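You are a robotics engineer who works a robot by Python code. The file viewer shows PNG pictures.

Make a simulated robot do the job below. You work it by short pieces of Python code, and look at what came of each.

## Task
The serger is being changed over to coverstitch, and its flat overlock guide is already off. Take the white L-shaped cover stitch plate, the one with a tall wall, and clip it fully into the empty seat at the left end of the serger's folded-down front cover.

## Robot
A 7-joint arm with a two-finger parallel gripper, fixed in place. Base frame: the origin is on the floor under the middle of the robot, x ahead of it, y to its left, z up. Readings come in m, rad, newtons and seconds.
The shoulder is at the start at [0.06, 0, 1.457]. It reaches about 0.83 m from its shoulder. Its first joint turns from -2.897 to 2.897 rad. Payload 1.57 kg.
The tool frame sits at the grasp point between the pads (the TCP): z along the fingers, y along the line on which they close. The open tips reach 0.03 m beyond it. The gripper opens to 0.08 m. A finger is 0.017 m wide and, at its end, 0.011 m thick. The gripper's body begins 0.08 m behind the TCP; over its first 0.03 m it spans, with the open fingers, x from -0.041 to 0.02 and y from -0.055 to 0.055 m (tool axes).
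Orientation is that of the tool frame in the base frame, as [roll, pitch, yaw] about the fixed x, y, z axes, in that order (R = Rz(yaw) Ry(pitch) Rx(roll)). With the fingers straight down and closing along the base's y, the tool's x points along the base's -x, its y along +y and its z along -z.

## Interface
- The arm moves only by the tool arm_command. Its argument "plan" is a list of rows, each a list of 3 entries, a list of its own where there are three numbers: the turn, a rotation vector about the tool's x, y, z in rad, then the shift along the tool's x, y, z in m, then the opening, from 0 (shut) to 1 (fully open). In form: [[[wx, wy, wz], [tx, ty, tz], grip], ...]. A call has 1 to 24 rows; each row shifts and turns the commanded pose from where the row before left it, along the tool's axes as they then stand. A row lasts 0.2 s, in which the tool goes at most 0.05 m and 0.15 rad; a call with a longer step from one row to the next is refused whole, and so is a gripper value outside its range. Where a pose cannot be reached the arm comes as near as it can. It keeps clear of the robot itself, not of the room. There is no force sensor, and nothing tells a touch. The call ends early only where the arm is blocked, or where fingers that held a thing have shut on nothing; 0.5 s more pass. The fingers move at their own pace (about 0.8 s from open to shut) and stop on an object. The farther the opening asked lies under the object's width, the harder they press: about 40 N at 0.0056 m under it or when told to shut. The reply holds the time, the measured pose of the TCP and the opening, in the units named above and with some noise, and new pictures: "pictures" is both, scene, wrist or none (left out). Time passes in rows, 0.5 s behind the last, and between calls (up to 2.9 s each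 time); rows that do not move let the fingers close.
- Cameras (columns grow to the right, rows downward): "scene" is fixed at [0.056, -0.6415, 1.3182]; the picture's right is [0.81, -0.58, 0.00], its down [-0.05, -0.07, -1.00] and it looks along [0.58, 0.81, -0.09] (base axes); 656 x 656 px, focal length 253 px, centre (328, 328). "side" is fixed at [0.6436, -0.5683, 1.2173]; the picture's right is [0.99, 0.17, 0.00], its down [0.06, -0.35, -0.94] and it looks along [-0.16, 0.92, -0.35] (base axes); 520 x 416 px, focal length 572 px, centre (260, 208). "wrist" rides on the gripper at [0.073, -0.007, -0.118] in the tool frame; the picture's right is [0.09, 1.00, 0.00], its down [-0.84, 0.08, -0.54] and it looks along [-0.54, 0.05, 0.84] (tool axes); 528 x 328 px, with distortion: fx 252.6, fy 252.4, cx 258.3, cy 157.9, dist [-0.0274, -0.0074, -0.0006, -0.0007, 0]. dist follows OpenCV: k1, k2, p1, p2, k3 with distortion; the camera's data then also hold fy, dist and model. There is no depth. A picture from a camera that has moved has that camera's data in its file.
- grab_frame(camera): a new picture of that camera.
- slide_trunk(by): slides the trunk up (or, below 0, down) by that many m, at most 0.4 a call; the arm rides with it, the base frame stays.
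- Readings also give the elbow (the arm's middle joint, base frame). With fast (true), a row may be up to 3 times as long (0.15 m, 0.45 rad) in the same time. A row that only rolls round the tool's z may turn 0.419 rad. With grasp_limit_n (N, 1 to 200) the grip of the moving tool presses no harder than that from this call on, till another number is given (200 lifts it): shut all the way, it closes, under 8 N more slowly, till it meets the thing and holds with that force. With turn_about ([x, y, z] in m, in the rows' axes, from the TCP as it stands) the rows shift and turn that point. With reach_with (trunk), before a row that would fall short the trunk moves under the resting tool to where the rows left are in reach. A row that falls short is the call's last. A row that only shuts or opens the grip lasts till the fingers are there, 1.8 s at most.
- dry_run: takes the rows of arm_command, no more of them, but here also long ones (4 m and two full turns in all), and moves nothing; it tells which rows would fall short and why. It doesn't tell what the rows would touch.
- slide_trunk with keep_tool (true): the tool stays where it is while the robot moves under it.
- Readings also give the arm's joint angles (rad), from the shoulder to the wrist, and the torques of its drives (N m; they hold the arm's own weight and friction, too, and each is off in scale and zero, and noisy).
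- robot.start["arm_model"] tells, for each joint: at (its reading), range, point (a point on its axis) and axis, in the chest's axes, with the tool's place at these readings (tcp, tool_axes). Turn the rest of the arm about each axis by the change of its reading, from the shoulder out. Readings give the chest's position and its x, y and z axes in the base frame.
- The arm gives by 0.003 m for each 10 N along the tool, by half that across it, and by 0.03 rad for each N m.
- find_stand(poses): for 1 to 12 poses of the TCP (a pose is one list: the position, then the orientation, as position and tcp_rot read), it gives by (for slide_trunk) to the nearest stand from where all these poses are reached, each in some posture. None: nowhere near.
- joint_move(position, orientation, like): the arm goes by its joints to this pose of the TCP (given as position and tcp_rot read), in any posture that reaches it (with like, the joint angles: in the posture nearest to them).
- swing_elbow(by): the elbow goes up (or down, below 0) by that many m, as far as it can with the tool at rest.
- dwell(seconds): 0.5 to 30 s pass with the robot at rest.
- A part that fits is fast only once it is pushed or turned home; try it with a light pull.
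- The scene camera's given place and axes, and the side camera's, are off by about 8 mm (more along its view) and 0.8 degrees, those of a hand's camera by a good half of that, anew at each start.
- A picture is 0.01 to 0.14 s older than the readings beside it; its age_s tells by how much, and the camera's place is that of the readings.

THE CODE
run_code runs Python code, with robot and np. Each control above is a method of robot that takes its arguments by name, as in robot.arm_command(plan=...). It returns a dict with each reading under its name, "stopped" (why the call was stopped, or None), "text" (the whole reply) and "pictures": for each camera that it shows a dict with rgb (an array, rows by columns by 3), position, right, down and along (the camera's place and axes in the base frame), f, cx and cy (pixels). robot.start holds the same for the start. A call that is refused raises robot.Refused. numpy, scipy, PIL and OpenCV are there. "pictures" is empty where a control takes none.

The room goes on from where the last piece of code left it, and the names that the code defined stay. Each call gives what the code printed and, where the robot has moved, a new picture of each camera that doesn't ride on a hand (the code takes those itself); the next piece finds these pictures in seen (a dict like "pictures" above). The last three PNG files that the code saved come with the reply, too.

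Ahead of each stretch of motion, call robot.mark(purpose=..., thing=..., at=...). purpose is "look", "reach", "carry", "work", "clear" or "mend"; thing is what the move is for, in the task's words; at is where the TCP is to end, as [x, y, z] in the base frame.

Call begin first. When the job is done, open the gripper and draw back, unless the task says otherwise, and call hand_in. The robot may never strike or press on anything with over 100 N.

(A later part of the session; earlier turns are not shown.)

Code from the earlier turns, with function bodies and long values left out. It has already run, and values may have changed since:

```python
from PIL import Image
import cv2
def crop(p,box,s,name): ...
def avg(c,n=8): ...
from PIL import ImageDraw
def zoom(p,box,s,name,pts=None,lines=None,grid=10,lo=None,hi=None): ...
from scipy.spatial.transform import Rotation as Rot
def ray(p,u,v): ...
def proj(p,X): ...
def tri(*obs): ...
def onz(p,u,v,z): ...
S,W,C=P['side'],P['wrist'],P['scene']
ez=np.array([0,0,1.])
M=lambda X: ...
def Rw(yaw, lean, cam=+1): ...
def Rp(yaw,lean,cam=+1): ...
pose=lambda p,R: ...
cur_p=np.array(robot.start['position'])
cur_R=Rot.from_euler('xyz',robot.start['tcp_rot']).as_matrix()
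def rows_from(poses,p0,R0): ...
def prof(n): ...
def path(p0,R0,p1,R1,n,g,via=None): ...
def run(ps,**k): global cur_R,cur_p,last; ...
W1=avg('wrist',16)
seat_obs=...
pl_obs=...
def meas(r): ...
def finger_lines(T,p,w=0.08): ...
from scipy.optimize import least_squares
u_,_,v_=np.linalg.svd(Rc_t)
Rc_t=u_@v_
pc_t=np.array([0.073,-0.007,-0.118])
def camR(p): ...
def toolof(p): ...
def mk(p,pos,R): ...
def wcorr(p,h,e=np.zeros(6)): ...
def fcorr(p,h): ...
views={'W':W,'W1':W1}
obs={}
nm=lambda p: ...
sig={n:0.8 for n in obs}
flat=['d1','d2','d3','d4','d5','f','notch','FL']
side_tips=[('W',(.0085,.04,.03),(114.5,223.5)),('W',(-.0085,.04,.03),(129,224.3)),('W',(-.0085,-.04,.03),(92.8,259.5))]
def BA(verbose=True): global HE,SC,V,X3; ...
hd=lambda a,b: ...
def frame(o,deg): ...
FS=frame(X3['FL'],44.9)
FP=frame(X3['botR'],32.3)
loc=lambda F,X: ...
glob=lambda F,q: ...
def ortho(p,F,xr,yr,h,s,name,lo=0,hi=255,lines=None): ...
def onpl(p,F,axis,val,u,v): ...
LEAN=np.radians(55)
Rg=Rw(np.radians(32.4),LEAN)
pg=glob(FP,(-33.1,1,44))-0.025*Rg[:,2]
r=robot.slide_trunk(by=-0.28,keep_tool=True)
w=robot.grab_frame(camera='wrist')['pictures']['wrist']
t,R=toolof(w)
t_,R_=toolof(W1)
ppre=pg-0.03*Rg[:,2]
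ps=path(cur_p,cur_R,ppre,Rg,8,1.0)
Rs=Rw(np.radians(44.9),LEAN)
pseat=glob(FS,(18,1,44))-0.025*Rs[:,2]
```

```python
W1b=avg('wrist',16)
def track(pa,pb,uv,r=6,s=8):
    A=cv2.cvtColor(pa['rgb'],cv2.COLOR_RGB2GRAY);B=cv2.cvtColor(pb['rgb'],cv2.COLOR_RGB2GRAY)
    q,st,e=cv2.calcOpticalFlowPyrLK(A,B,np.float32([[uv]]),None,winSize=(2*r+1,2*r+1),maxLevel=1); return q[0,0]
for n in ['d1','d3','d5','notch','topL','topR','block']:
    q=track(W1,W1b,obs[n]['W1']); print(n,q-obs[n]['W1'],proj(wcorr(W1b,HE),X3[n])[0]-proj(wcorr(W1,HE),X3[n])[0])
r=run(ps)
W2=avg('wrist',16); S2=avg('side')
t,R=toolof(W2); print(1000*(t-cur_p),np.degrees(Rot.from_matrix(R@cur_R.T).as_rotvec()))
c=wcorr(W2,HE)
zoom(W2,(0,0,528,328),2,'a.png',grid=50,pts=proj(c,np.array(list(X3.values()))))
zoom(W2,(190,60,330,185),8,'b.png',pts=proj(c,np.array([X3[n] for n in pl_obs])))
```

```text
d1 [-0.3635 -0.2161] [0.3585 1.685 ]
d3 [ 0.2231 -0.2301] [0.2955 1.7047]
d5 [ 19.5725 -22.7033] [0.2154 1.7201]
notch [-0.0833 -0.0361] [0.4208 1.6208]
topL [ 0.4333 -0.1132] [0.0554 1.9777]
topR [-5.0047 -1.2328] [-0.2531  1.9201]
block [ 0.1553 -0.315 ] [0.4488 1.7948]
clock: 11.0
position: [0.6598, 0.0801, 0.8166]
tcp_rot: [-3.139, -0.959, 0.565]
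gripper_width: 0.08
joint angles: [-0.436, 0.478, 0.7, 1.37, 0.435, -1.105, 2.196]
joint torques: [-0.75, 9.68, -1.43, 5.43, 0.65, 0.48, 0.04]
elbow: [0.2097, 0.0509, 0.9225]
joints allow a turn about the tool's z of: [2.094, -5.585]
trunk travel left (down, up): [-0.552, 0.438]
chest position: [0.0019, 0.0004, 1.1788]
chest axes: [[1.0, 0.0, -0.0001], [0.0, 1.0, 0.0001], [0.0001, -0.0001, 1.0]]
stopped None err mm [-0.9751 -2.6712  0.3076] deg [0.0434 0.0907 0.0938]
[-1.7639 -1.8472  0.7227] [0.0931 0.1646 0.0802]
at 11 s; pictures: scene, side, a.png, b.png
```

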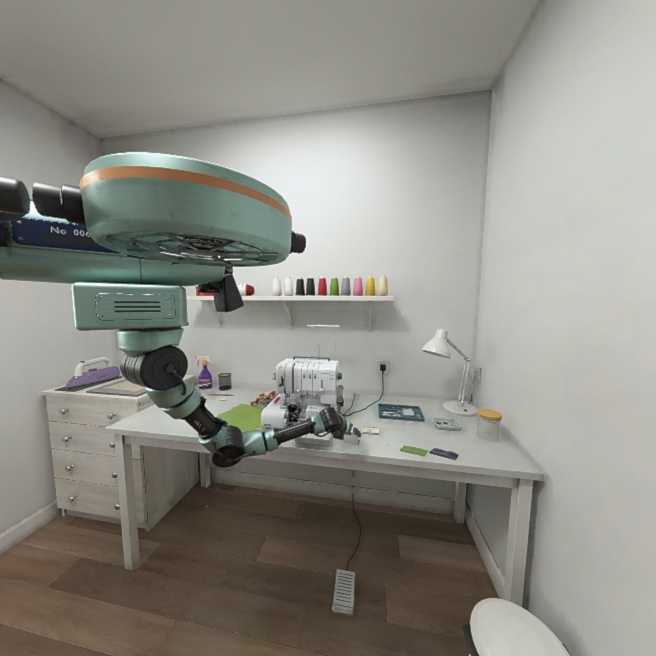

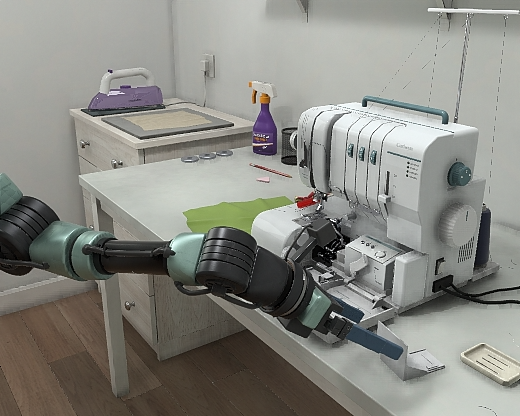

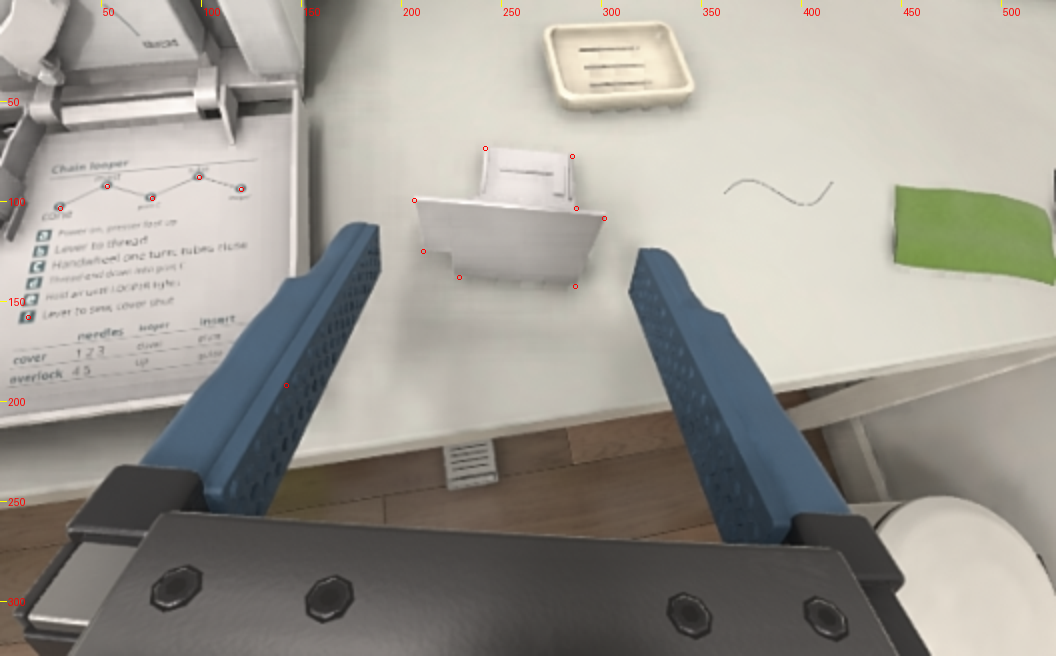

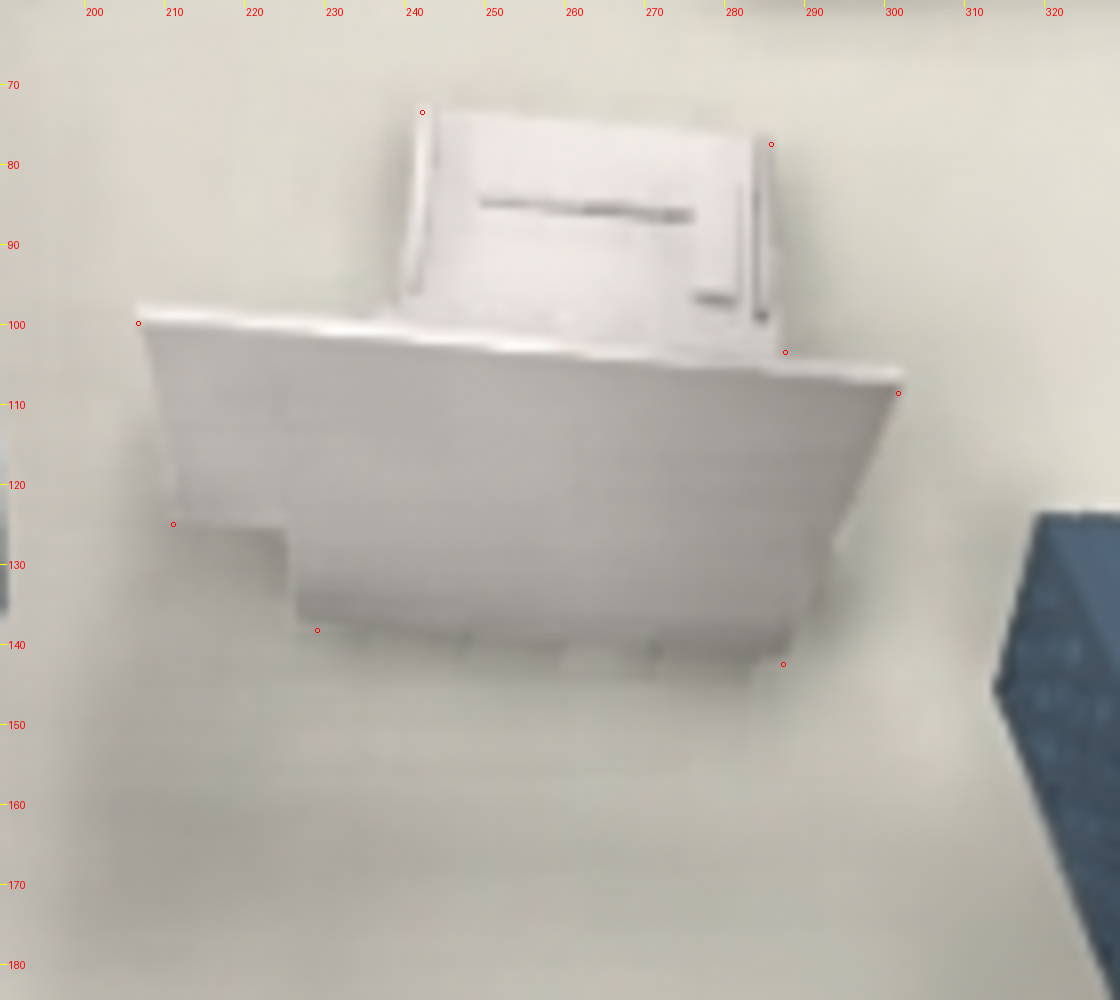

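```python
import inspect
def planar_match(ca,cb,F,X,half=7,search=5,s=4):
    # locate world point X (on a horizontal plane) seen in ca, in cb
    q=(X-F[0])@F[1]*1000
    def patch(c,h):
        xs=np.arange(-h,h+1e-6,1/s); gx,gy=np.meshgrid(xs+q[0],xs+q[1])
        uv=proj(c,glob(F,np.c_[gx.ravel(),gy.ravel(),np.full(gx.size,q[2])])).reshape(*gx.shape,2).astype(np.float32)
        return cv2.remap(c['rgb'].astype(np.float32).mean(2),uv[...,0],uv[...,1],cv2.INTER_CUBIC)
    m=cv2.matchTemplate(patch(cb,half+search),patch(ca,half),cv2.TM_CCOEFF_NORMED)
    m2=cv2.resize(m,None,fx=5,fy=5,interpolation=cv2.INTER_CUBIC)
    _,mx,_,l=cv2.minMaxLoc(m2); d=((np.array(l)+.5)/5-.5)/s-search
    return tuple(proj(cb,glob(F,q+np.r_[d,0]))[0]),mx,d
views['W2']=W2
for n in ['d1','d2','d3','d4','d5']:
    uv,mx,d=planar_match(V['W1'],c,FS,X3[n]); print(n,np.round(uv,1),round(mx,2),d); obs[n]['W2']=uv
for n,uv in {'topL':(206.5,98.3),'topR':(302.3,106.2),'botR':(287.8,141.5),'botL':(226.3,136.7),'stepL':(211,124.5),'tipR':(285.6,76.2),'tipL':(241.3,72.5)}.items(): obs[n]['W2']=uv
obs['botL'].pop('W1',None)
def BA(verbose=True):
    global V,X3,HE,SC
    names=list(obs); vn=list(views)
    raw=dict(views,S=S)
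    X0=[tri(*[(raw[k],*uv) for k,uv in obs[n].items()])[0] for n in names]
    def unpack(x):
        V={k:wcorr(views[k],x[:6],x[14+6*i:20+6*i]) for i,k in enumerate(vn)}; V['S']=fcorr(S,x[6:12])
        return V,dict(zip(names,x[14+6*len(vn):].reshape(-1,3)))
    def res(x):
        V,X=unpack(x); r=[x[:3]/.003,x[3:6]/.006,x[6:9]/.007,x[9:12]/.01,x[12:14]/.0007]
        for i in range(len(vn)): r+= [x[14+6*i:17+6*i]/.001,x[17+6*i:20+6*i]/.002]
        for k in V:
            ns=[n for n in names if k in obs[n]]
            if ns: r.append(((proj(V[k],np.array([X[n] for n in ns]))-np.array([obs[n][k] for n in ns]))/np.array([sig.get(n,.6) for n in ns])[:,None]).ravel())
        t,R=V['W1']['T']; g=.04+x[12]; zt=.03+x[13]
        F=lambda q:proj(V['W1'],t+np.array(q)@R.T)
        for sx,sy,tip,on in [(1,-1,(188.6,112),(110.5,246)),(-1,-1,(189.8,135.3),(131.5,257.5)),(1,1,(319,123.5),(386,261)),(-1,1,(314,145.5),(360.5,270.5))]:
            a,b=F([[sx*.0085,sy*g,zt],[sx*.0085,sy*g,-.06]]); r.append((a-tip)/.8)
            d=(b-a)/np.linalg.norm(b-a); e=np.array(on)-a; r.append([(d[0]*e[1]-d[1]*e[0])/.8])
        for k,q,uv in side_tips:
            t,R=V[k]['T']; r.append((proj(V['S'],t+R@np.array(q))[0]-uv)/1.0)
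        z=np.array([X[n][2] for n in flat]); r.append((z-z.mean())/.0004)
        r.append(((X['topR']-X['botR'])[:2]-0.001*FP[1][:2,1])/.001); r.append([(X['topR']-X['topL'])[2]/.0003,(X['botR']-X['botL'])[2]/.0003])
        return np.concatenate(r)
    s=least_squares(res,np.r_[np.zeros(14+6*len(vn)),np.ravel(X0)],x_scale=.001)
    V,X3=unpack(s.x); HE=s.x[:6]; SC=s.x[6:12]
    sd=np.sqrt(np.diag(np.linalg.inv(s.jac.T@s.jac)))
    print('chi2',2*s.cost,'dof',len(s.fun)-len(s.x)); print('HE',HE,sd[:6]); print('side',SC,s.x[12:14]); print('pose errs',s.x[14:14+6*len(vn)].reshape(-1,6)); print('pt sd',sd[-3:])
    if verbose:
        for n in names: print(n,X3[n],{k:tuple(np.round(proj(V[k],X3[n])[0]-uv,1).tolist()) for k,uv in obs[n].items()})
for n in ['topL','topR','tipL','tipR']: sig[n]=.5
sig['botL']=.8
BA()
print(hd('d1','d5'),hd('lipL','lipR'),hd('FL','notch'),hd('topL','topR'),hd('botL','botR'),hd('tipL','tipR'))
FP=frame(X3['botR'],hd('topL','topR')); FS=frame(X3['FL'],hd('d1','d5'))
for n in pl_obs: print(n,loc(FP,X3[n]))
t,R=V['W2']['T']; print('TCP',loc(FP,t),'tip',loc(FP,t+.03*R[:,2]),FP[1].T@R, 1000*(t-cur_p))
zoom(S2,(330,300,455,390),8,'a.png',lines=finger_lines(V['W2']['T'],V['S']))
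```

```text
d1 [ 29.  102.9] 0.95 [-0.85  0.85]
d2 [52.8 92. ] 0.95 [-0.65  0.7 ]
d3 [74.8 98. ] 0.96 [-0.7   0.85]
d4 [98.8 87.5] 0.96 [-0.4   0.65]
d5 [119.9  93.7] 0.93 [-0.55  0.85]
chi2 35.44708022217716 dof 105
HE [-0.001   0.0024  0.0011 -0.0029  0.0041 -0.0023] [0.0007 0.0003 0.0014 0.0018 0.0024 0.0029]
side [-0.0034 -0.0032  0.0005  0.004   0.0011  0.0042] [ 0.001  -0.0001]
pose errs [[ 0.0004  0.0002  0.0005 -0.0003 -0.     -0.0001]
 [-0.0001  0.0001 -0.0001  0.0002 -0.0004  0.0014]
 [-0.0003 -0.0002 -0.0005  0.0006 -0.     -0.0014]]
pt sd [0.001  0.0011 0.0021]
notch [0.5507 0.2905 0.7496] {'S': (0.5, -0.6), 'W': (0.3, 0.5), 'W1': (-0.0, 0.6)}
FL [0.5187 0.3234 0.7498] {'S': (-0.4, 0.0), 'W': (0.2, -0.0), 'W1': (0.3, -0.2)}
lipL [0.5088 0.2301 0.778 ] {'S': (0.0, -0.1), 'W': (0.3, -0.2), 'W1': (0.3, 0.0)}
block [0.5978 0.3204 0.7647] {'S': (-0.2, 0.3), 'W': (-0.2, 0.3), 'W1': (-0.2, -0.0)}
knob [0.5309 0.3449 0.7864] {'S': (0.9, -0.4), 'W': (-0.4, -0.6), 'W1': (-0.2, 0.2)}
knob2 [0.5509 0.3618 0.8115] {'S': (0.5, 0.1), 'W1': (-0.2, 0.2)}
railback [0.5683 0.3709 0.7518] {'S': (-0.3, 0.3), 'W': (-0.3, 0.3), 'W1': (-0.2, -0.1)}
railfront [0.552  0.3549 0.7527] {'S': (0.4, 0.1), 'W1': (-0.2, 0.2)}
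topL [0.6807 0.1346 0.7959] {'S': (0.1, -0.1), 'W1': (0.0, -0.0), 'W2': (-0.0, 0.1)}
topR [0.7164 0.0787 0.7959] {'S': (0.6, -0.2), 'W': (0.0, 0.5), 'W1': (-0.0, 0.2), 'W2': (-0.2, 0.3)}
botR [0.7156 0.0783 0.7416] {'S': (-0.2, 0.3), 'W': (-0.0, 0.0), 'W1': (0.3, -0.2), 'W2': (-0.2, 0.1)}
botL [0.6862 0.1244 0.7416] {'S': (-0.0, -0.2), 'W2': (0.1, 0.0)}
tipR [0.7733 0.1185 0.745 ] {'S': (0.2, -0.2), 'W1': (-0.1, 0.1), 'W2': (0.1, 0.1)}
tipL [0.75   0.1554 0.7443] {'S': (-0.4, 0.1), 'W1': (-0.2, -0.3), 'W2': (0.4, -0.0)}
stepL [0.6802 0.1345 0.7613] {'S': (-0.5, 0.3), 'W1': (0.2, -0.1), 'W2': (-0.0, -0.3)}
gusR [0.7493 0.1006 0.7438] {'S': (-0.2, 0.1), 'W1': (0.1, -0.2)}
d1 [0.6054 0.2769 0.7497] {'S': (0.0, 0.0), 'W': (0.1, 0.2), 'W1': (-0.0, 0.1), 'W2': (0.0, 0.1)}
d2 [0.625  0.2699 0.7499] {'S': (0.1, 0.0), 'W': (-0.1, -0.3), 'W1': (-0.0, -0.0), 'W2': (-0.0, -0.0)}
d3 [0.6326 0.2497 0.7498] {'S': (-0.1, -0.0), 'W': (0.0, -0.0), 'W1': (0.0, -0.1), 'W2': (0.0, 0.0)}
d4 [0.6527 0.2421 0.7498] {'S': (-0.1, 0.1), 'W': (-0.2, -0.2), 'W1': (0.0, -0.1), 'W2': (-0.1, -0.1)}
d5 [0.6595 0.2226 0.7497] {'S': (-0.0, -0.0), 'W': (0.1, -0.1), 'W1': (0.1, 0.0), 'W2': (0.0, -0.1)}
f [0.5664 0.2435 0.7497] {'S': (-0.1, 0.0), 'W': (0.1, 0.1), 'W1': (0.1, -0.0)}
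lipR [0.6081 0.1315 0.7756] {'S': (-0.4, -0.0), 'W': (-0.9, 0.5), 'W1': (-0.4, -0.2)}
44.909633080652405 45.20214070563665 44.23739740848328 32.6247432242193 32.51891757527146 32.288256627608895
topL [-66.2   0.9  54.3]
topR [ 0.1  0.9 54.4]
botR [0. 0. 0.]
botL [-54.7   0.1  -0. ]
tipR [-2.8 70.2  3.4]
tipL [-46.4  70.5   2.8]
stepL [-66.4   0.4  19.7]
gusR [-0.6 40.4  2.2]
TCP [-32.7 -46.6  75. ] tip [-32.6 -22.1  57.7] [[ 0.0051  1.      0.0012]
 [ 0.5746 -0.0039  0.8185]
 [ 0.8185 -0.0034 -0.5746]] [-2.0546 -2.05    0.25  ]
at 11 s; pictures: a.png
```

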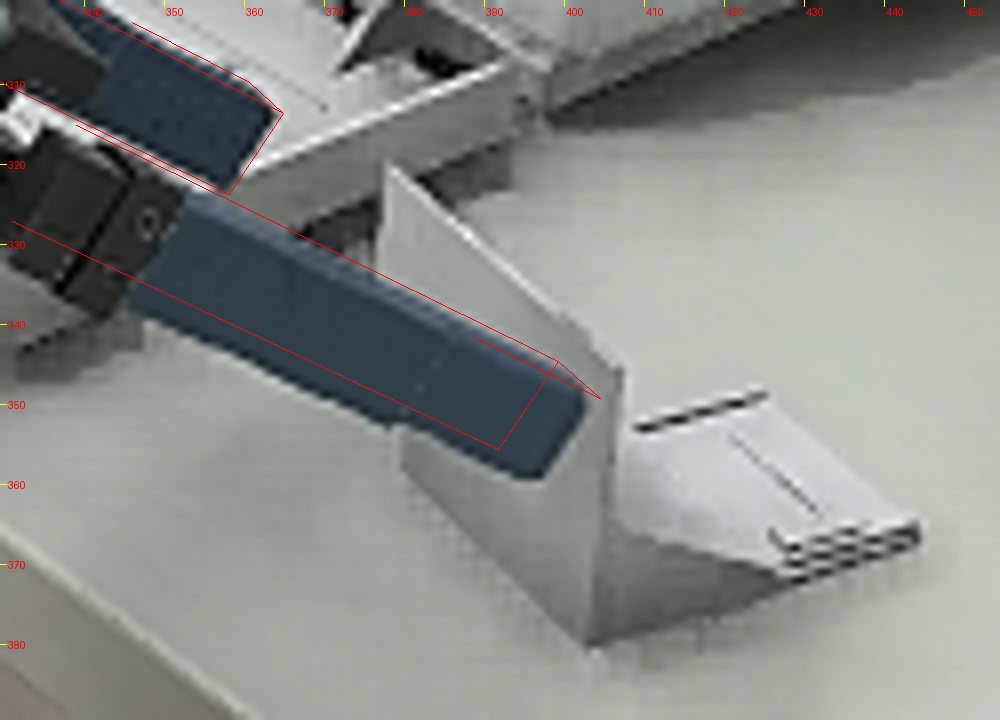

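```python
cur_p,cur_R=[a.copy() for a in V['W2']['T']]
Rg=Rw(np.radians(32.55),LEAN)
pg=glob(FP,(-33.1,1,44))-0.0245*Rg[:,2]
robot.mark(purpose='reach',thing='white L-shaped cover stitch plate',at=list(map(float,pg)))
ps=path(cur_p,cur_R,pg,Rg,4,1.0)+[(pg,Rg,1.0),(pg,Rg,0.0)]
r=run(ps,grasp_limit_n=38)
W3=avg('wrist',16); S3=avg('side')
c=wcorr(W3,HE)
zoom(W3,(170,60,340,185),6,'a.png',pts=proj(c,np.array([X3[n] for n in pl_obs])))
zoom(S3,(330,300,455,390),8,'b.png',pts=proj(V['S'],np.array([X3[n] for n in pl_obs])))
```

```text
clock: 13.1
position: [0.6829, 0.0975, 0.799]
tcp_rot: [3.133, -0.961, 0.576]
gripper_width: 0.065
joint angles: [-0.414, 0.555, 0.686, 1.196, 0.419, -1.0, 2.143]
joint torques: [-0.58, 10.88, -1.48, 5.06, 0.58, 0.38, 0.05]
elbow: [0.2328, 0.0536, 0.9357]
joints allow a turn about the tool's z of: [2.094, -5.585]
trunk travel left (down, up): [-0.552, 0.438]
chest position: [0.0018, 0.0004, 1.1788]
chest axes: [[1.0, 0.0, 0.0], [0.0, 1.0, 0.0], [0.0, 0.0, 1.0]]
stopped None err mm [ 1.1925  1.5348 -0.6261] deg [-0.2041 -0.2042  0.0489]
at 13 s; pictures: scene, side, a.png, b.png
```

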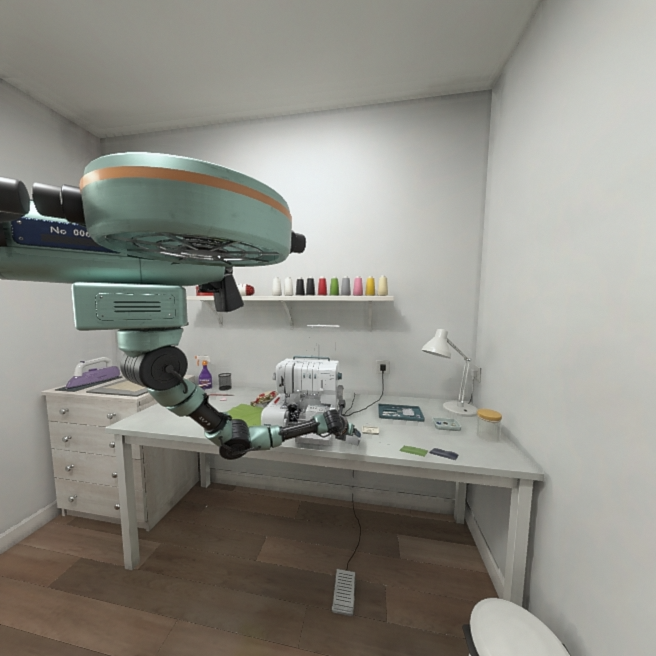

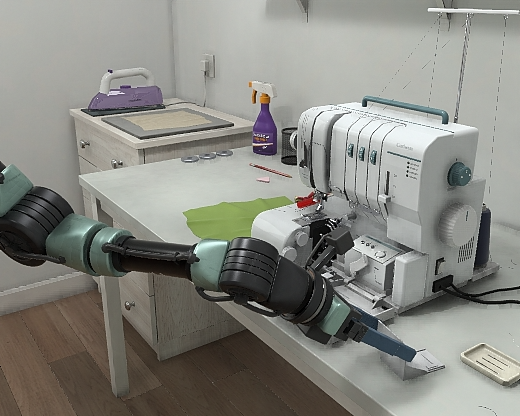

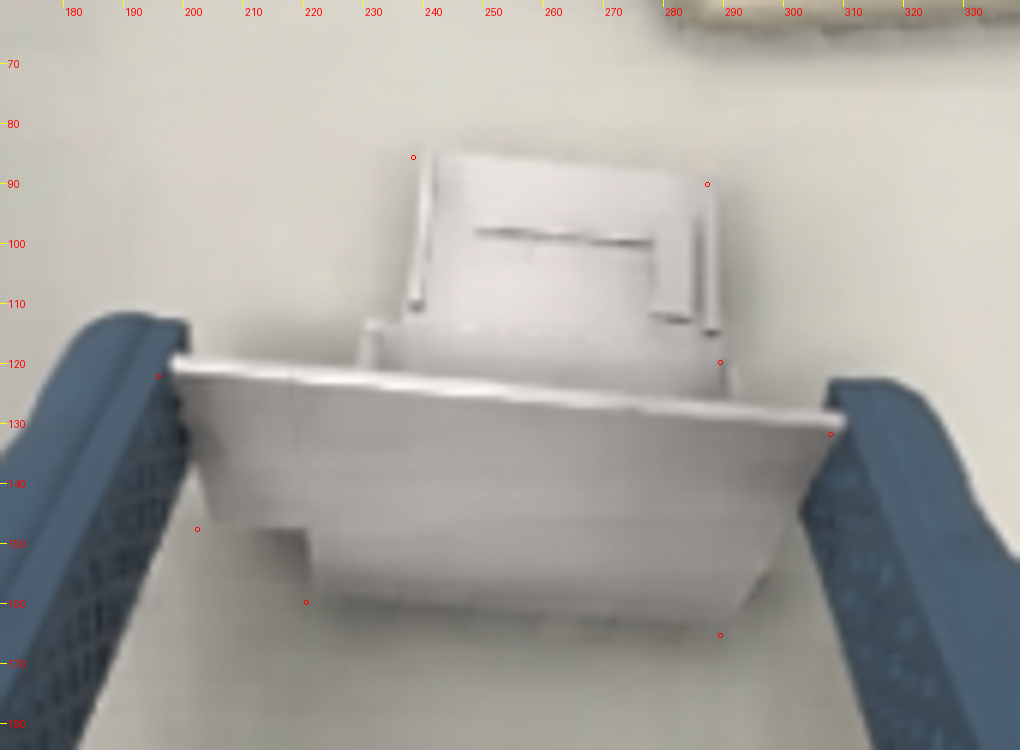

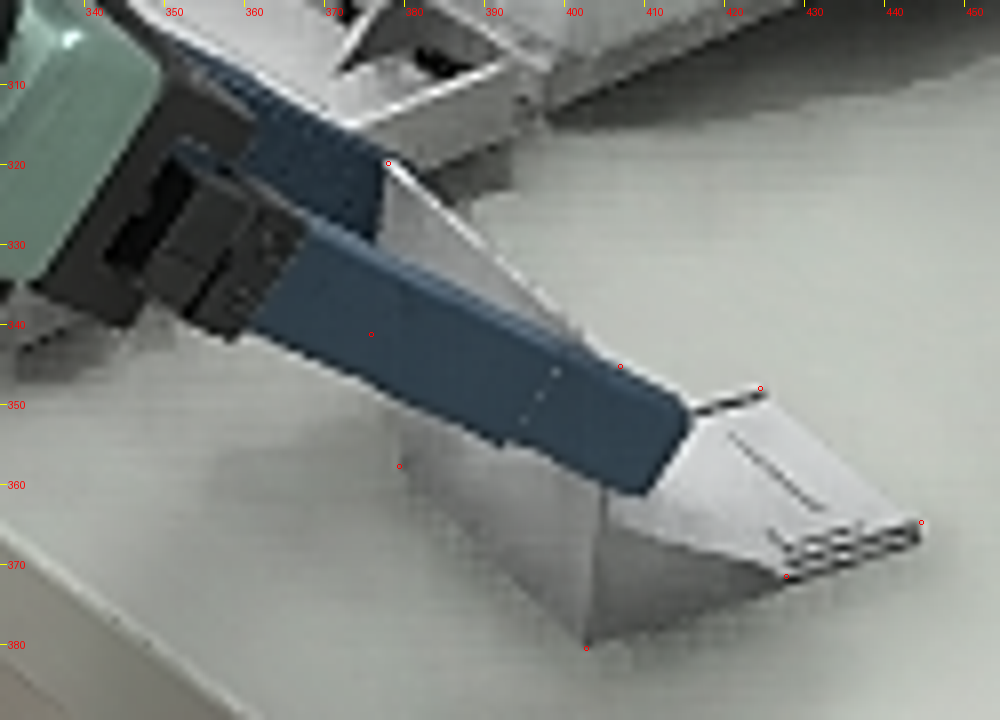

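```python
views['W3']=W3
for n in ['d1','d2','d3','d4','d5']:
    uv,mx,d=planar_match(V['W2'],c,FS,X3[n]); print(n,np.round(uv,1),round(mx,2),d)
    if mx>.85: obs[n]['W3']=uv
for n,uv in {'topL':(197.8,119.8),'topR':(310.6,129.3),'botR':(291.4,163.8),'botL':(222.3,158.2),'stepL':(204.8,146.2),'tipR':(289.2,88.7),'tipL':(239.6,84.4)}.items(): obs[n]['W3']=uv
obs['ridgeL']={'W1':(315.8,74.8),'W2':(241.2,96),'W3':(238.7,110.4),'S':(408.8,353.2)}
obs['ridgeR']={'W1':(349.8,81),'W2':(284.5,99.2),'W3':(288,114.8)}
BA(False)
print(hd('d1','d5'),hd('lipL','lipR'),hd('FL','notch'),hd('topL','topR'),hd('botL','botR'),hd('tipL','tipR'))
FP=frame(X3['botR'],hd('topL','topR')); FS=frame(X3['FL'],hd('d1','d5'))
pn=list(pl_obs)+['ridgeL','ridgeR']
for n in pn: print(n,loc(FP,X3[n]),{k:tuple(np.round(proj(V[k],X3[n])[0]-uv,1).tolist()) for k,uv in obs[n].items()})
t,R=V['W3']['T']; print('TCP',loc(FP,t),'tip',loc(FP,t+.03*R[:,2]),FP[1].T@R, 1000*(t-cur_p))
print('seat floor - table',1000*(FS[0][2]-FP[0][2]))
ortho(V['W3'],FP,(-75,20),(-10,85),2.5,10,'a.png',130,245)
```

```text
d1 [ -4.  115.5] 0.41 [-2.1  5.1]
d2 [ 25.8 107.7] 0.97 [0.95 0.45]
d3 [ 50.6 114.5] 0.94 [1.1 0.6]
d4 [ 78.2 102.2] 0.95 [1.15 0.65]
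d5 [101.8 109.4] 0.96 [1.15 0.75]
chi2 44.86186827515016 dof 135
HE [-0.0009  0.0024  0.0009 -0.0031  0.0041 -0.0018] [0.0007 0.0003 0.0014 0.0017 0.0024 0.0028]
side [-0.0028 -0.0038  0.0011  0.0039  0.0003  0.005 ] [ 0.001  -0.0002]
pose errs [[ 0.0005  0.0001  0.0006 -0.0006 -0.0003 -0.0001]
 [ 0.0003 -0.0001  0.0001 -0.0003 -0.0007  0.0021]
 [ 0.0002 -0.0003 -0.0002 -0.0002 -0.0004 -0.0005]
 [-0.0011  0.0004 -0.0006  0.0015  0.0004 -0.0019]]
pt sd [0.0022 0.0009 0.0033]
44.91939676798509 45.21568097047693 44.25781804351303 32.62893392977126 32.420291439048704 32.255092961176636
topL [-66.3   0.9  54.5] {'S': (0.1, -0.2), 'W1': (-0.0, -0.2), 'W2': (-0.1, -0.1), 'W3': (0.1, 0.3)}
topR [ 0.2  0.9 54.5] {'S': (0.7, -0.2), 'W': (0.0, 0.7), 'W1': (0.1, 0.0), 'W2': (-0.1, 0.2), 'W3': (-0.2, 0.2)}
botR [0. 0. 0.] {'S': (-0.3, 0.3), 'W': (-0.0, 0.1), 'W1': (0.3, -0.2), 'W2': (-0.2, 0.1), 'W3': (0.1, -0.0)}
botL [-54.7   0.2  -0. ] {'S': (-0.0, -0.2), 'W2': (0.1, -0.1), 'W3': (0.0, 0.1)}
tipR [-2.7 70.1  3.6] {'S': (0.2, -0.1), 'W1': (-0.0, 0.1), 'W2': (0.2, 0.1), 'W3': (-0.2, -0.0)}
tipL [-46.5  70.4   2.8] {'S': (-0.5, 0.1), 'W1': (-0.3, -0.3), 'W2': (0.3, -0.0), 'W3': (0.2, -0.0)}
stepL [-66.3   0.4  19.8] {'S': (-0.5, 0.4), 'W1': (0.3, -0.1), 'W2': (0.1, -0.3), 'W3': (-0.2, 0.0)}
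gusR [-0.6 40.4  2.4] {'S': (-0.3, 0.1), 'W1': (0.1, -0.2)}
ridgeL [-45.1  43.    2.7] {'W1': (-0.0, 0.0), 'W2': (-0.3, -0.3), 'W3': (0.2, 0.5), 'S': (0.4, -0.2)}
ridgeR [-3.3 43.9  2. ] {'W1': (-0.1, 0.1), 'W2': (0.1, -0.0), 'W3': (-0.1, -0.0)}
TCP [-33.2 -19.2  58.1] tip [-33.1   5.4  41. ] [[-0.0005  1.      0.0043]
 [ 0.5711 -0.0032  0.8208]
 [ 0.8209  0.0028 -0.5711]] [ 0.3245 -0.2123  0.3718]
seat floor - table 8.203179533020077
at 13 s; pictures: a.png
```

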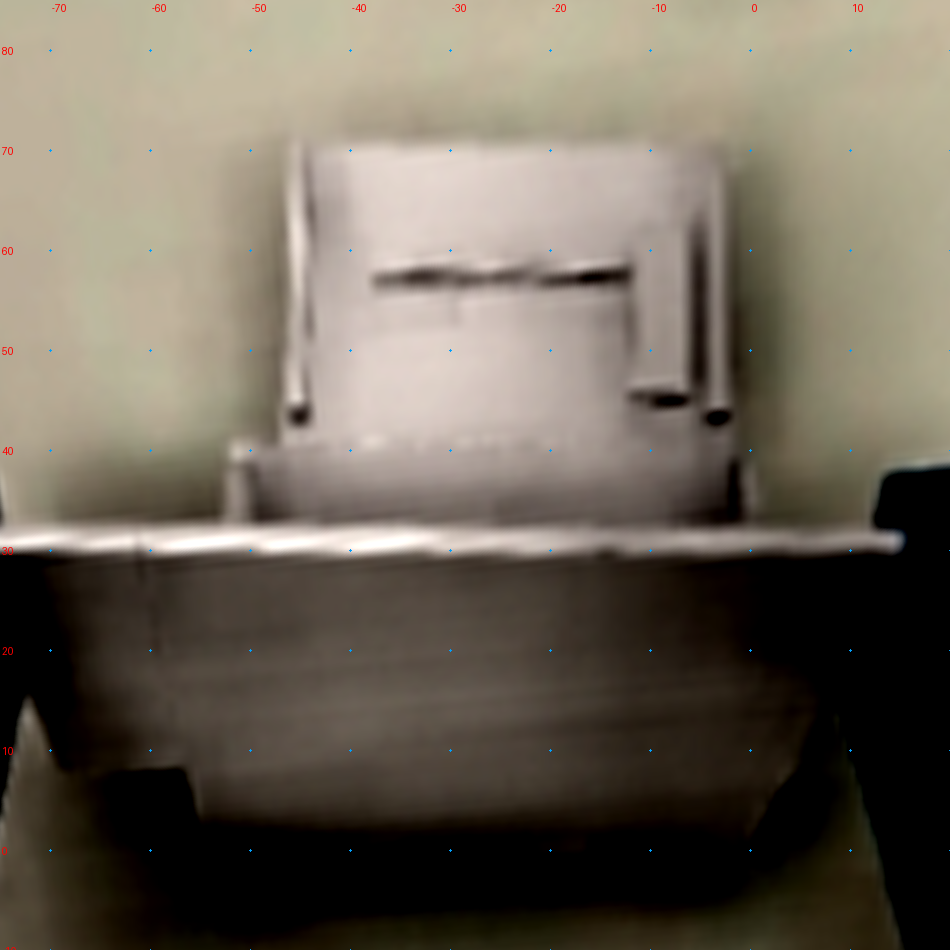

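```python
FP=frame(X3['botR'],32.5)
t,R=V['W3']['T']; cur_p,cur_R=t.copy(),R.copy()
G_p=FP[1].T@(t-FP[0]); G_R=FP[1].T@R      # tool in the plate's frame
PL={n:(X3[n]-FP[0])@FP[1] for n in pn}
def tool_for(q,dyaw=0,pitch=0):
    Rp_=FS[1]@Rot.from_euler('zx',[dyaw,pitch],degrees=True).as_matrix(); return glob(FS,q)+Rp_@G_p,Rp_@G_R
ph,Rh=tool_for((51.1,-42,10))
w=Rot.from_matrix(cur_R.T@Rh).as_rotvec(); ps=[]
for s in prof(18):
    f=3*s*s-2*s**3
    ps.append((cur_p+(ph-cur_p)*f+ez*0.24*s*(1-s),cur_R@Rot.from_rotvec(w*f).as_matrix(),0.0))
d=robot.dry_run(plan=rows_from(ps,cur_p,cur_R))['text']; print(d)
if d.startswith('every row'):
    robot.mark(purpose='carry',thing='white L-shaped cover stitch plate',at=list(map(float,tool_for((51.1,-30,0.5))[0])))
    r=run(ps)
    W4=avg('wrist',16); S4=avg('side')
    c=wcorr(W4,HE)
    zoom(W4,(0,0,528,328),2,'a.png',grid=50)
    zoom(W4,(200,30,340,170),7,'b.png')
    zoom(S4,(220,220,360,330),7,'c.png')
```

```text
every row is in reach
clock: 17.0
position: [0.4887, 0.2684, 0.8176]
tcp_rot: [-3.14, -0.958, 0.783]
gripper_width: 0.065
joint angles: [-0.916, 0.019, 0.492, 1.88, 0.346, -1.0, 2.73]
joint torques: [-0.23, 6.14, -0.03, 5.77, 0.36, 0.76, 0.02]
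elbow: [0.0885, 0.0164, 0.8784]
joints allow a turn about the tool's z of: [0.175, -5.585]
trunk travel left (down, up): [-0.552, 0.438]
chest position: [0.0018, 0.0004, 1.1788]
chest axes: [[1.0, 0.0, 0.0], [0.0, 1.0, 0.0], [0.0, 0.0, 1.0]]
stopped None err mm [ 0.4403  1.216  -0.601 ] deg [-0.046   0.351   0.0726]
at 17 s; pictures: scene, side, a.png, b.png, c.png
```

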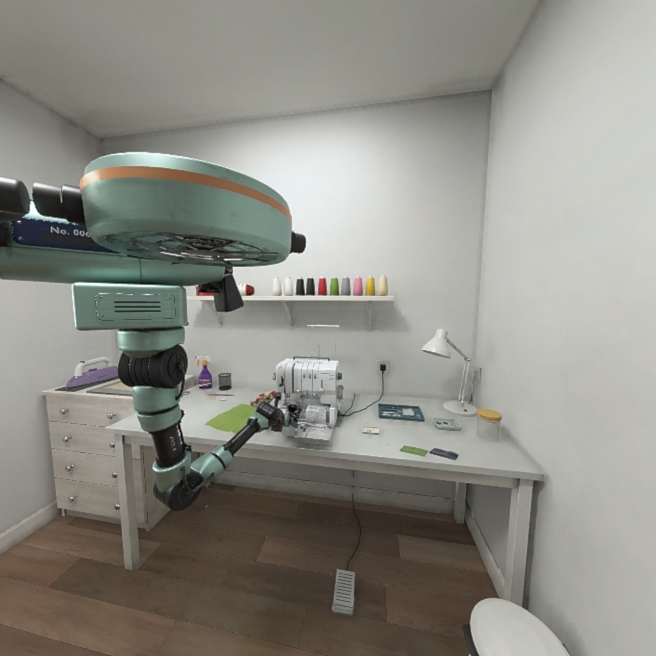

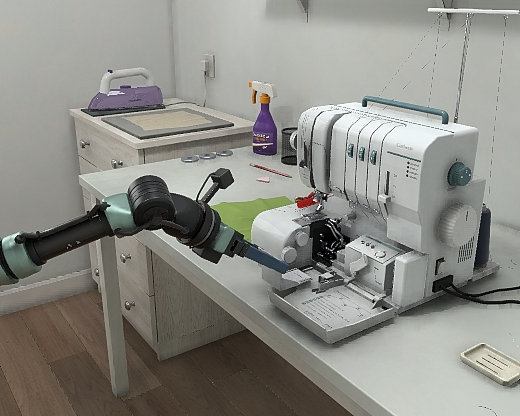

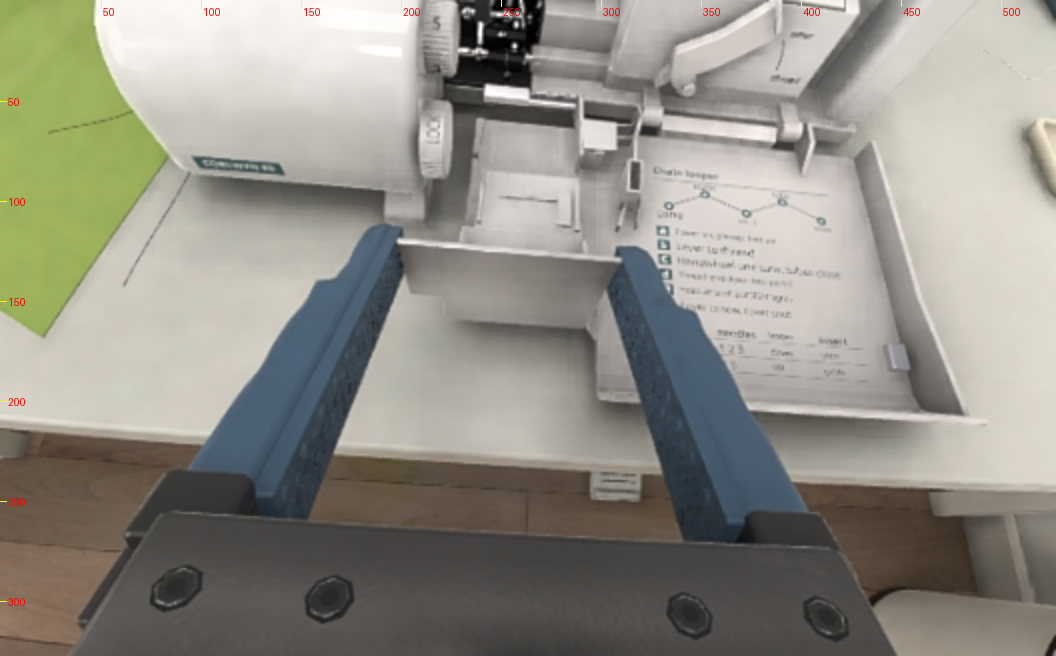

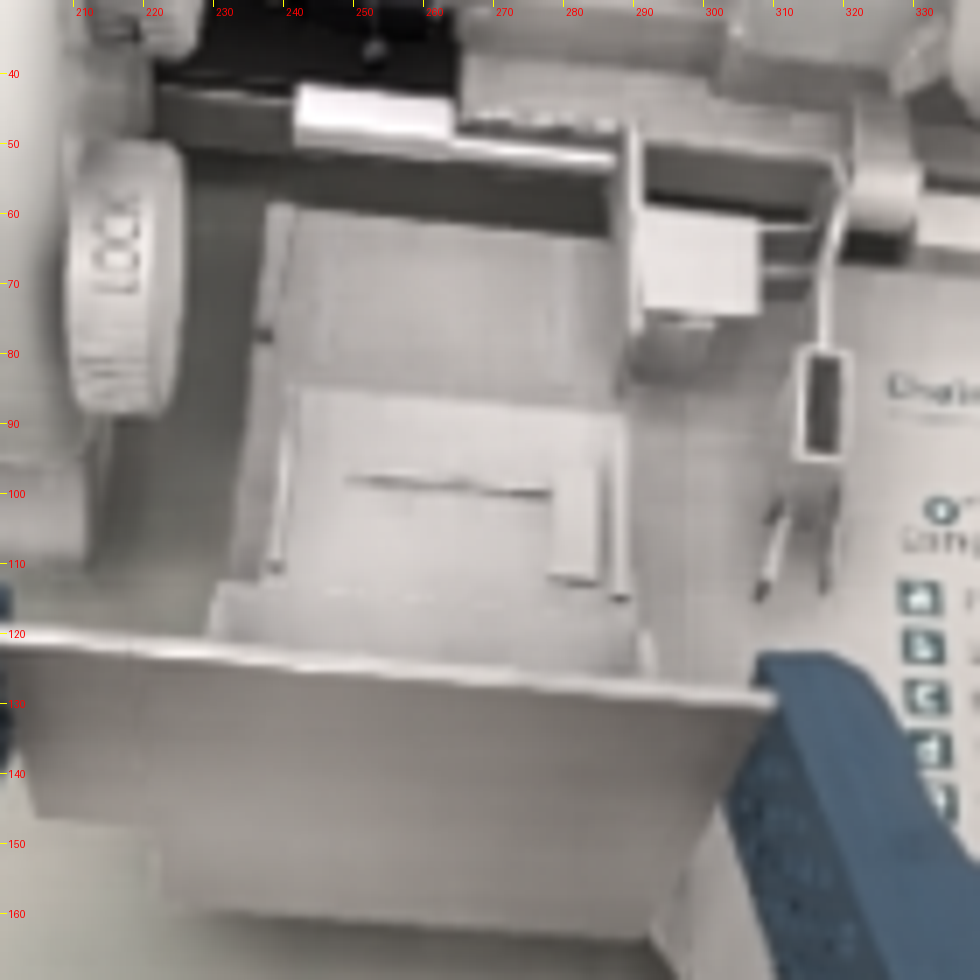

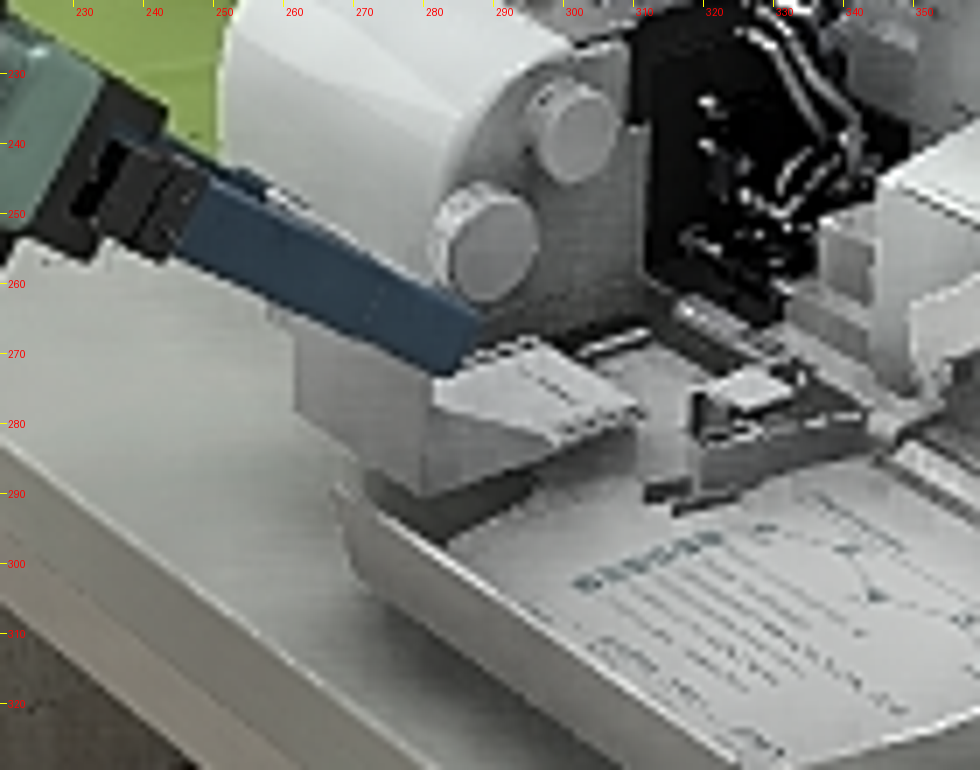

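```python
W4=avg('wrist',40)
views['W4']=W4; c=wcorr(W4,HE)
for n in ['d1','d2','d3','d4','d5']:
    uv,mx,d=planar_match(V['W2'],c,FS,X3[n]); print(n,np.round(uv,1),round(mx,2),d)
    if mx>.85: obs[n]['W4']=uv
obs['block']['W4']=(299.6,66.8)
obs['railfront']['W4']=(237.3,76.6); obs['railback']['W4']=(239.5,58.5)
obs['lipL']['W4']=(298.6,199.3); obs['lipR']['W4']=(493,210.5)
obs['blkFR']={'W1':(123.9,47.9),'W4':(308.1,74.4),'S':(326.5,277.8)}
obs['blkBR']={'W1':(124.2,32.7),'W4':(307.8,60.6),'S':(333,275.3)}
obs['post']={'W1':(131.7,59.3),'W4':(317.2,87.2),'W':(455.8,177)}
sig['block']=2; sig['lipL']=sig['lipR']=1.2
BA(False)
print(hd('d1','d5'),hd('lipL','lipR'),hd('FL','notch'))
FS=frame(X3['FL'],hd('d1','d5')); FS[0][2]=np.mean([X3[n][2] for n in flat])
for n in list(seat_obs)+['blkFR','blkBR','post','lipR','d1','d5']: print(n,loc(FS,X3[n]),{k:tuple(np.round(proj(V[k],X3[n])[0]-uv,1).tolist()) for k,uv in obs[n].items()})
FP=frame(X3['botR'],hd('topL','topR')-.12); t,R=V['W3']['T']; G_p=FP[1].T@(t-FP[0]); G_R=FP[1].T@R
PL={n:(X3[n]-FP[0])@FP[1] for n in pn}
def plate_from_tool(t,R):
    Rp_=R@G_R.T; return t-Rp_@G_p,Rp_
def report(t,R):
    o,Rp_=plate_from_tool(t,R); print('plate rot in seat (deg)',np.degrees(Rot.from_matrix(FS[1].T@Rp_).as_rotvec()))
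    for n in ['botR','botL','tipL','tipR','ridgeL','ridgeR','topL']: print(' ',n,loc(FS,o+Rp_@PL[n]),'nominal h',round(PL[n][2]*1000,1))
    return o,Rp_
o,Rp_=report(*V['W4']['T']); print(1000*(V['W4']['T'][0]-cur_p))
ortho(V['W4'],FS,(-15,85),(0,90),0,10,'a.png',110,235)
zoom(W4,(228,42,312,118),12,'b.png',lo=110,hi=235)
zoom(S4,(250,245,345,305),10,'c.png',pts=proj(V['S'],np.array([o+Rp_@PL[n] for n in pn])))
```

```text
d1 [333.9 102.7] 0.88 [-1.4 -1.4]
d2 [351.9  96.8] 0.94 [-1.95 -1.6 ]
d3 [372.8 106.3] 0.96 [-1.85 -1.3 ]
d4 [390.7 100.4] 0.94 [-2.15 -1.4 ]
d5 [410.2 110.1] 0.93 [-2.15 -1.3 ]
chi2 56.29163239296805 dof 164
HE [-0.0008  0.0023  0.001  -0.0027  0.0038 -0.0032] [0.0007 0.0003 0.0013 0.0017 0.0023 0.0024]
side [-0.0018 -0.0045  0.0022  0.0028 -0.0002  0.0068] [ 0.0011 -0.0001]
pose errs [[ 0.0003 -0.0001  0.0006 -0.0008 -0.0003  0.    ]
 [ 0.0001  0.0001  0.0002 -0.0004 -0.0005  0.0021]
 [ 0.0001 -0.0003 -0.0003 -0.0003 -0.0004 -0.0003]
 [-0.0012  0.0005 -0.0008  0.0014  0.0004 -0.0018]
 [ 0.0008 -0.0001  0.0003  0.0002 -0.0001  0.    ]]
pt sd [0.0011 0.0011 0.0019]
45.14159572812867 44.72165989195948 44.349729399169576
notch [46.  -0.6 -0.1] {'S': (0.5, -0.7), 'W': (0.4, 0.5), 'W1': (0.0, 0.7)}
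FL [0. 0. 0.] {'S': (-0.3, -0.1), 'W': (0.2, -0.1), 'W1': (0.3, -0.1)}
lipL [ 55.3 -72.   23.4] {'S': (-0.8, 1.4), 'W': (0.8, -2.4), 'W1': (-0.8, -0.8), 'W4': (1.4, -0.5)}
block [58.5 53.7 15.2] {'S': (-0.2, 0.2), 'W': (-0.3, 0.4), 'W1': (-0.1, 0.1), 'W4': (-0.1, -0.1)}
knob [-6.7 24.  36.6] {'S': (1.0, -0.5), 'W': (-0.3, -0.7), 'W1': (-0.2, 0.2)}
knob2 [-4.9 50.5 61.4] {'S': (0.6, 0.1), 'W1': (-0.2, 0.2)}
railback [ 2.  68.5  2.5] {'S': (-0.2, 0.1), 'W': (-0.4, 0.4), 'W1': (-0.1, -0.0), 'W4': (-0.1, -0.0)}
railfront [ 1.7 45.7  3.3] {'S': (0.5, -0.1), 'W1': (0.0, 0.4), 'W4': (-0.1, -0.1)}
blkFR [66.5 45.9 14.8] {'W1': (0.1, -0.4), 'W4': (0.1, 0.1), 'S': (-0.5, 0.1)}
blkBR [66.7 62.3 14.9] {'W1': (-0.2, 0.1), 'W4': (0.1, 0.0), 'S': (0.3, 0.1)}
post [74.4 32.7 14.7] {'W1': (-0.1, 0.0), 'W4': (0.0, -0.1), 'W': (-0.2, -0.1)}
lipR [199.8 -73.1  27.3] {'S': (-0.4, -0.6), 'W': (-0.9, 1.0), 'W1': (0.1, -0.0), 'W4': (-0.4, 0.1)}
d1 [94.6 28.3  0.1] {'S': (0.1, -0.0), 'W': (0.1, 0.3), 'W1': (0.1, 0.1), 'W2': (0.0, 0.0), 'W4': (-0.1, -0.0)}
d5 [171.2  28.3  -0. ] {'S': (-0.0, 0.0), 'W': (0.1, -0.1), 'W1': (0.0, 0.0), 'W2': (0.0, -0.0), 'W3': (-0.0, -0.1), 'W4': (0.0, 0.1)}
plate rot in seat (deg) [-0.2816  0.3234 -0.0093]
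  botR [ 52.  -40.7   9.5] nominal h 0.0
  botL [ -2.8 -40.6   9.8] nominal h -0.0
  tipL [ 5.3 29.8 12.2] nominal h 2.8
  tipR [49.2 29.6 12.8] nominal h 3.6
  ridgeL [ 6.7  2.4 12.2] nominal h 2.7
  ridgeR [48.6  3.3 11.3] nominal h 2.0
  topL [-14.2 -39.6  64.5] nominal h 54.7
[ 1.3141  0.6206 -0.6473]
at 17 s; pictures: a.png, b.png, c.png
```

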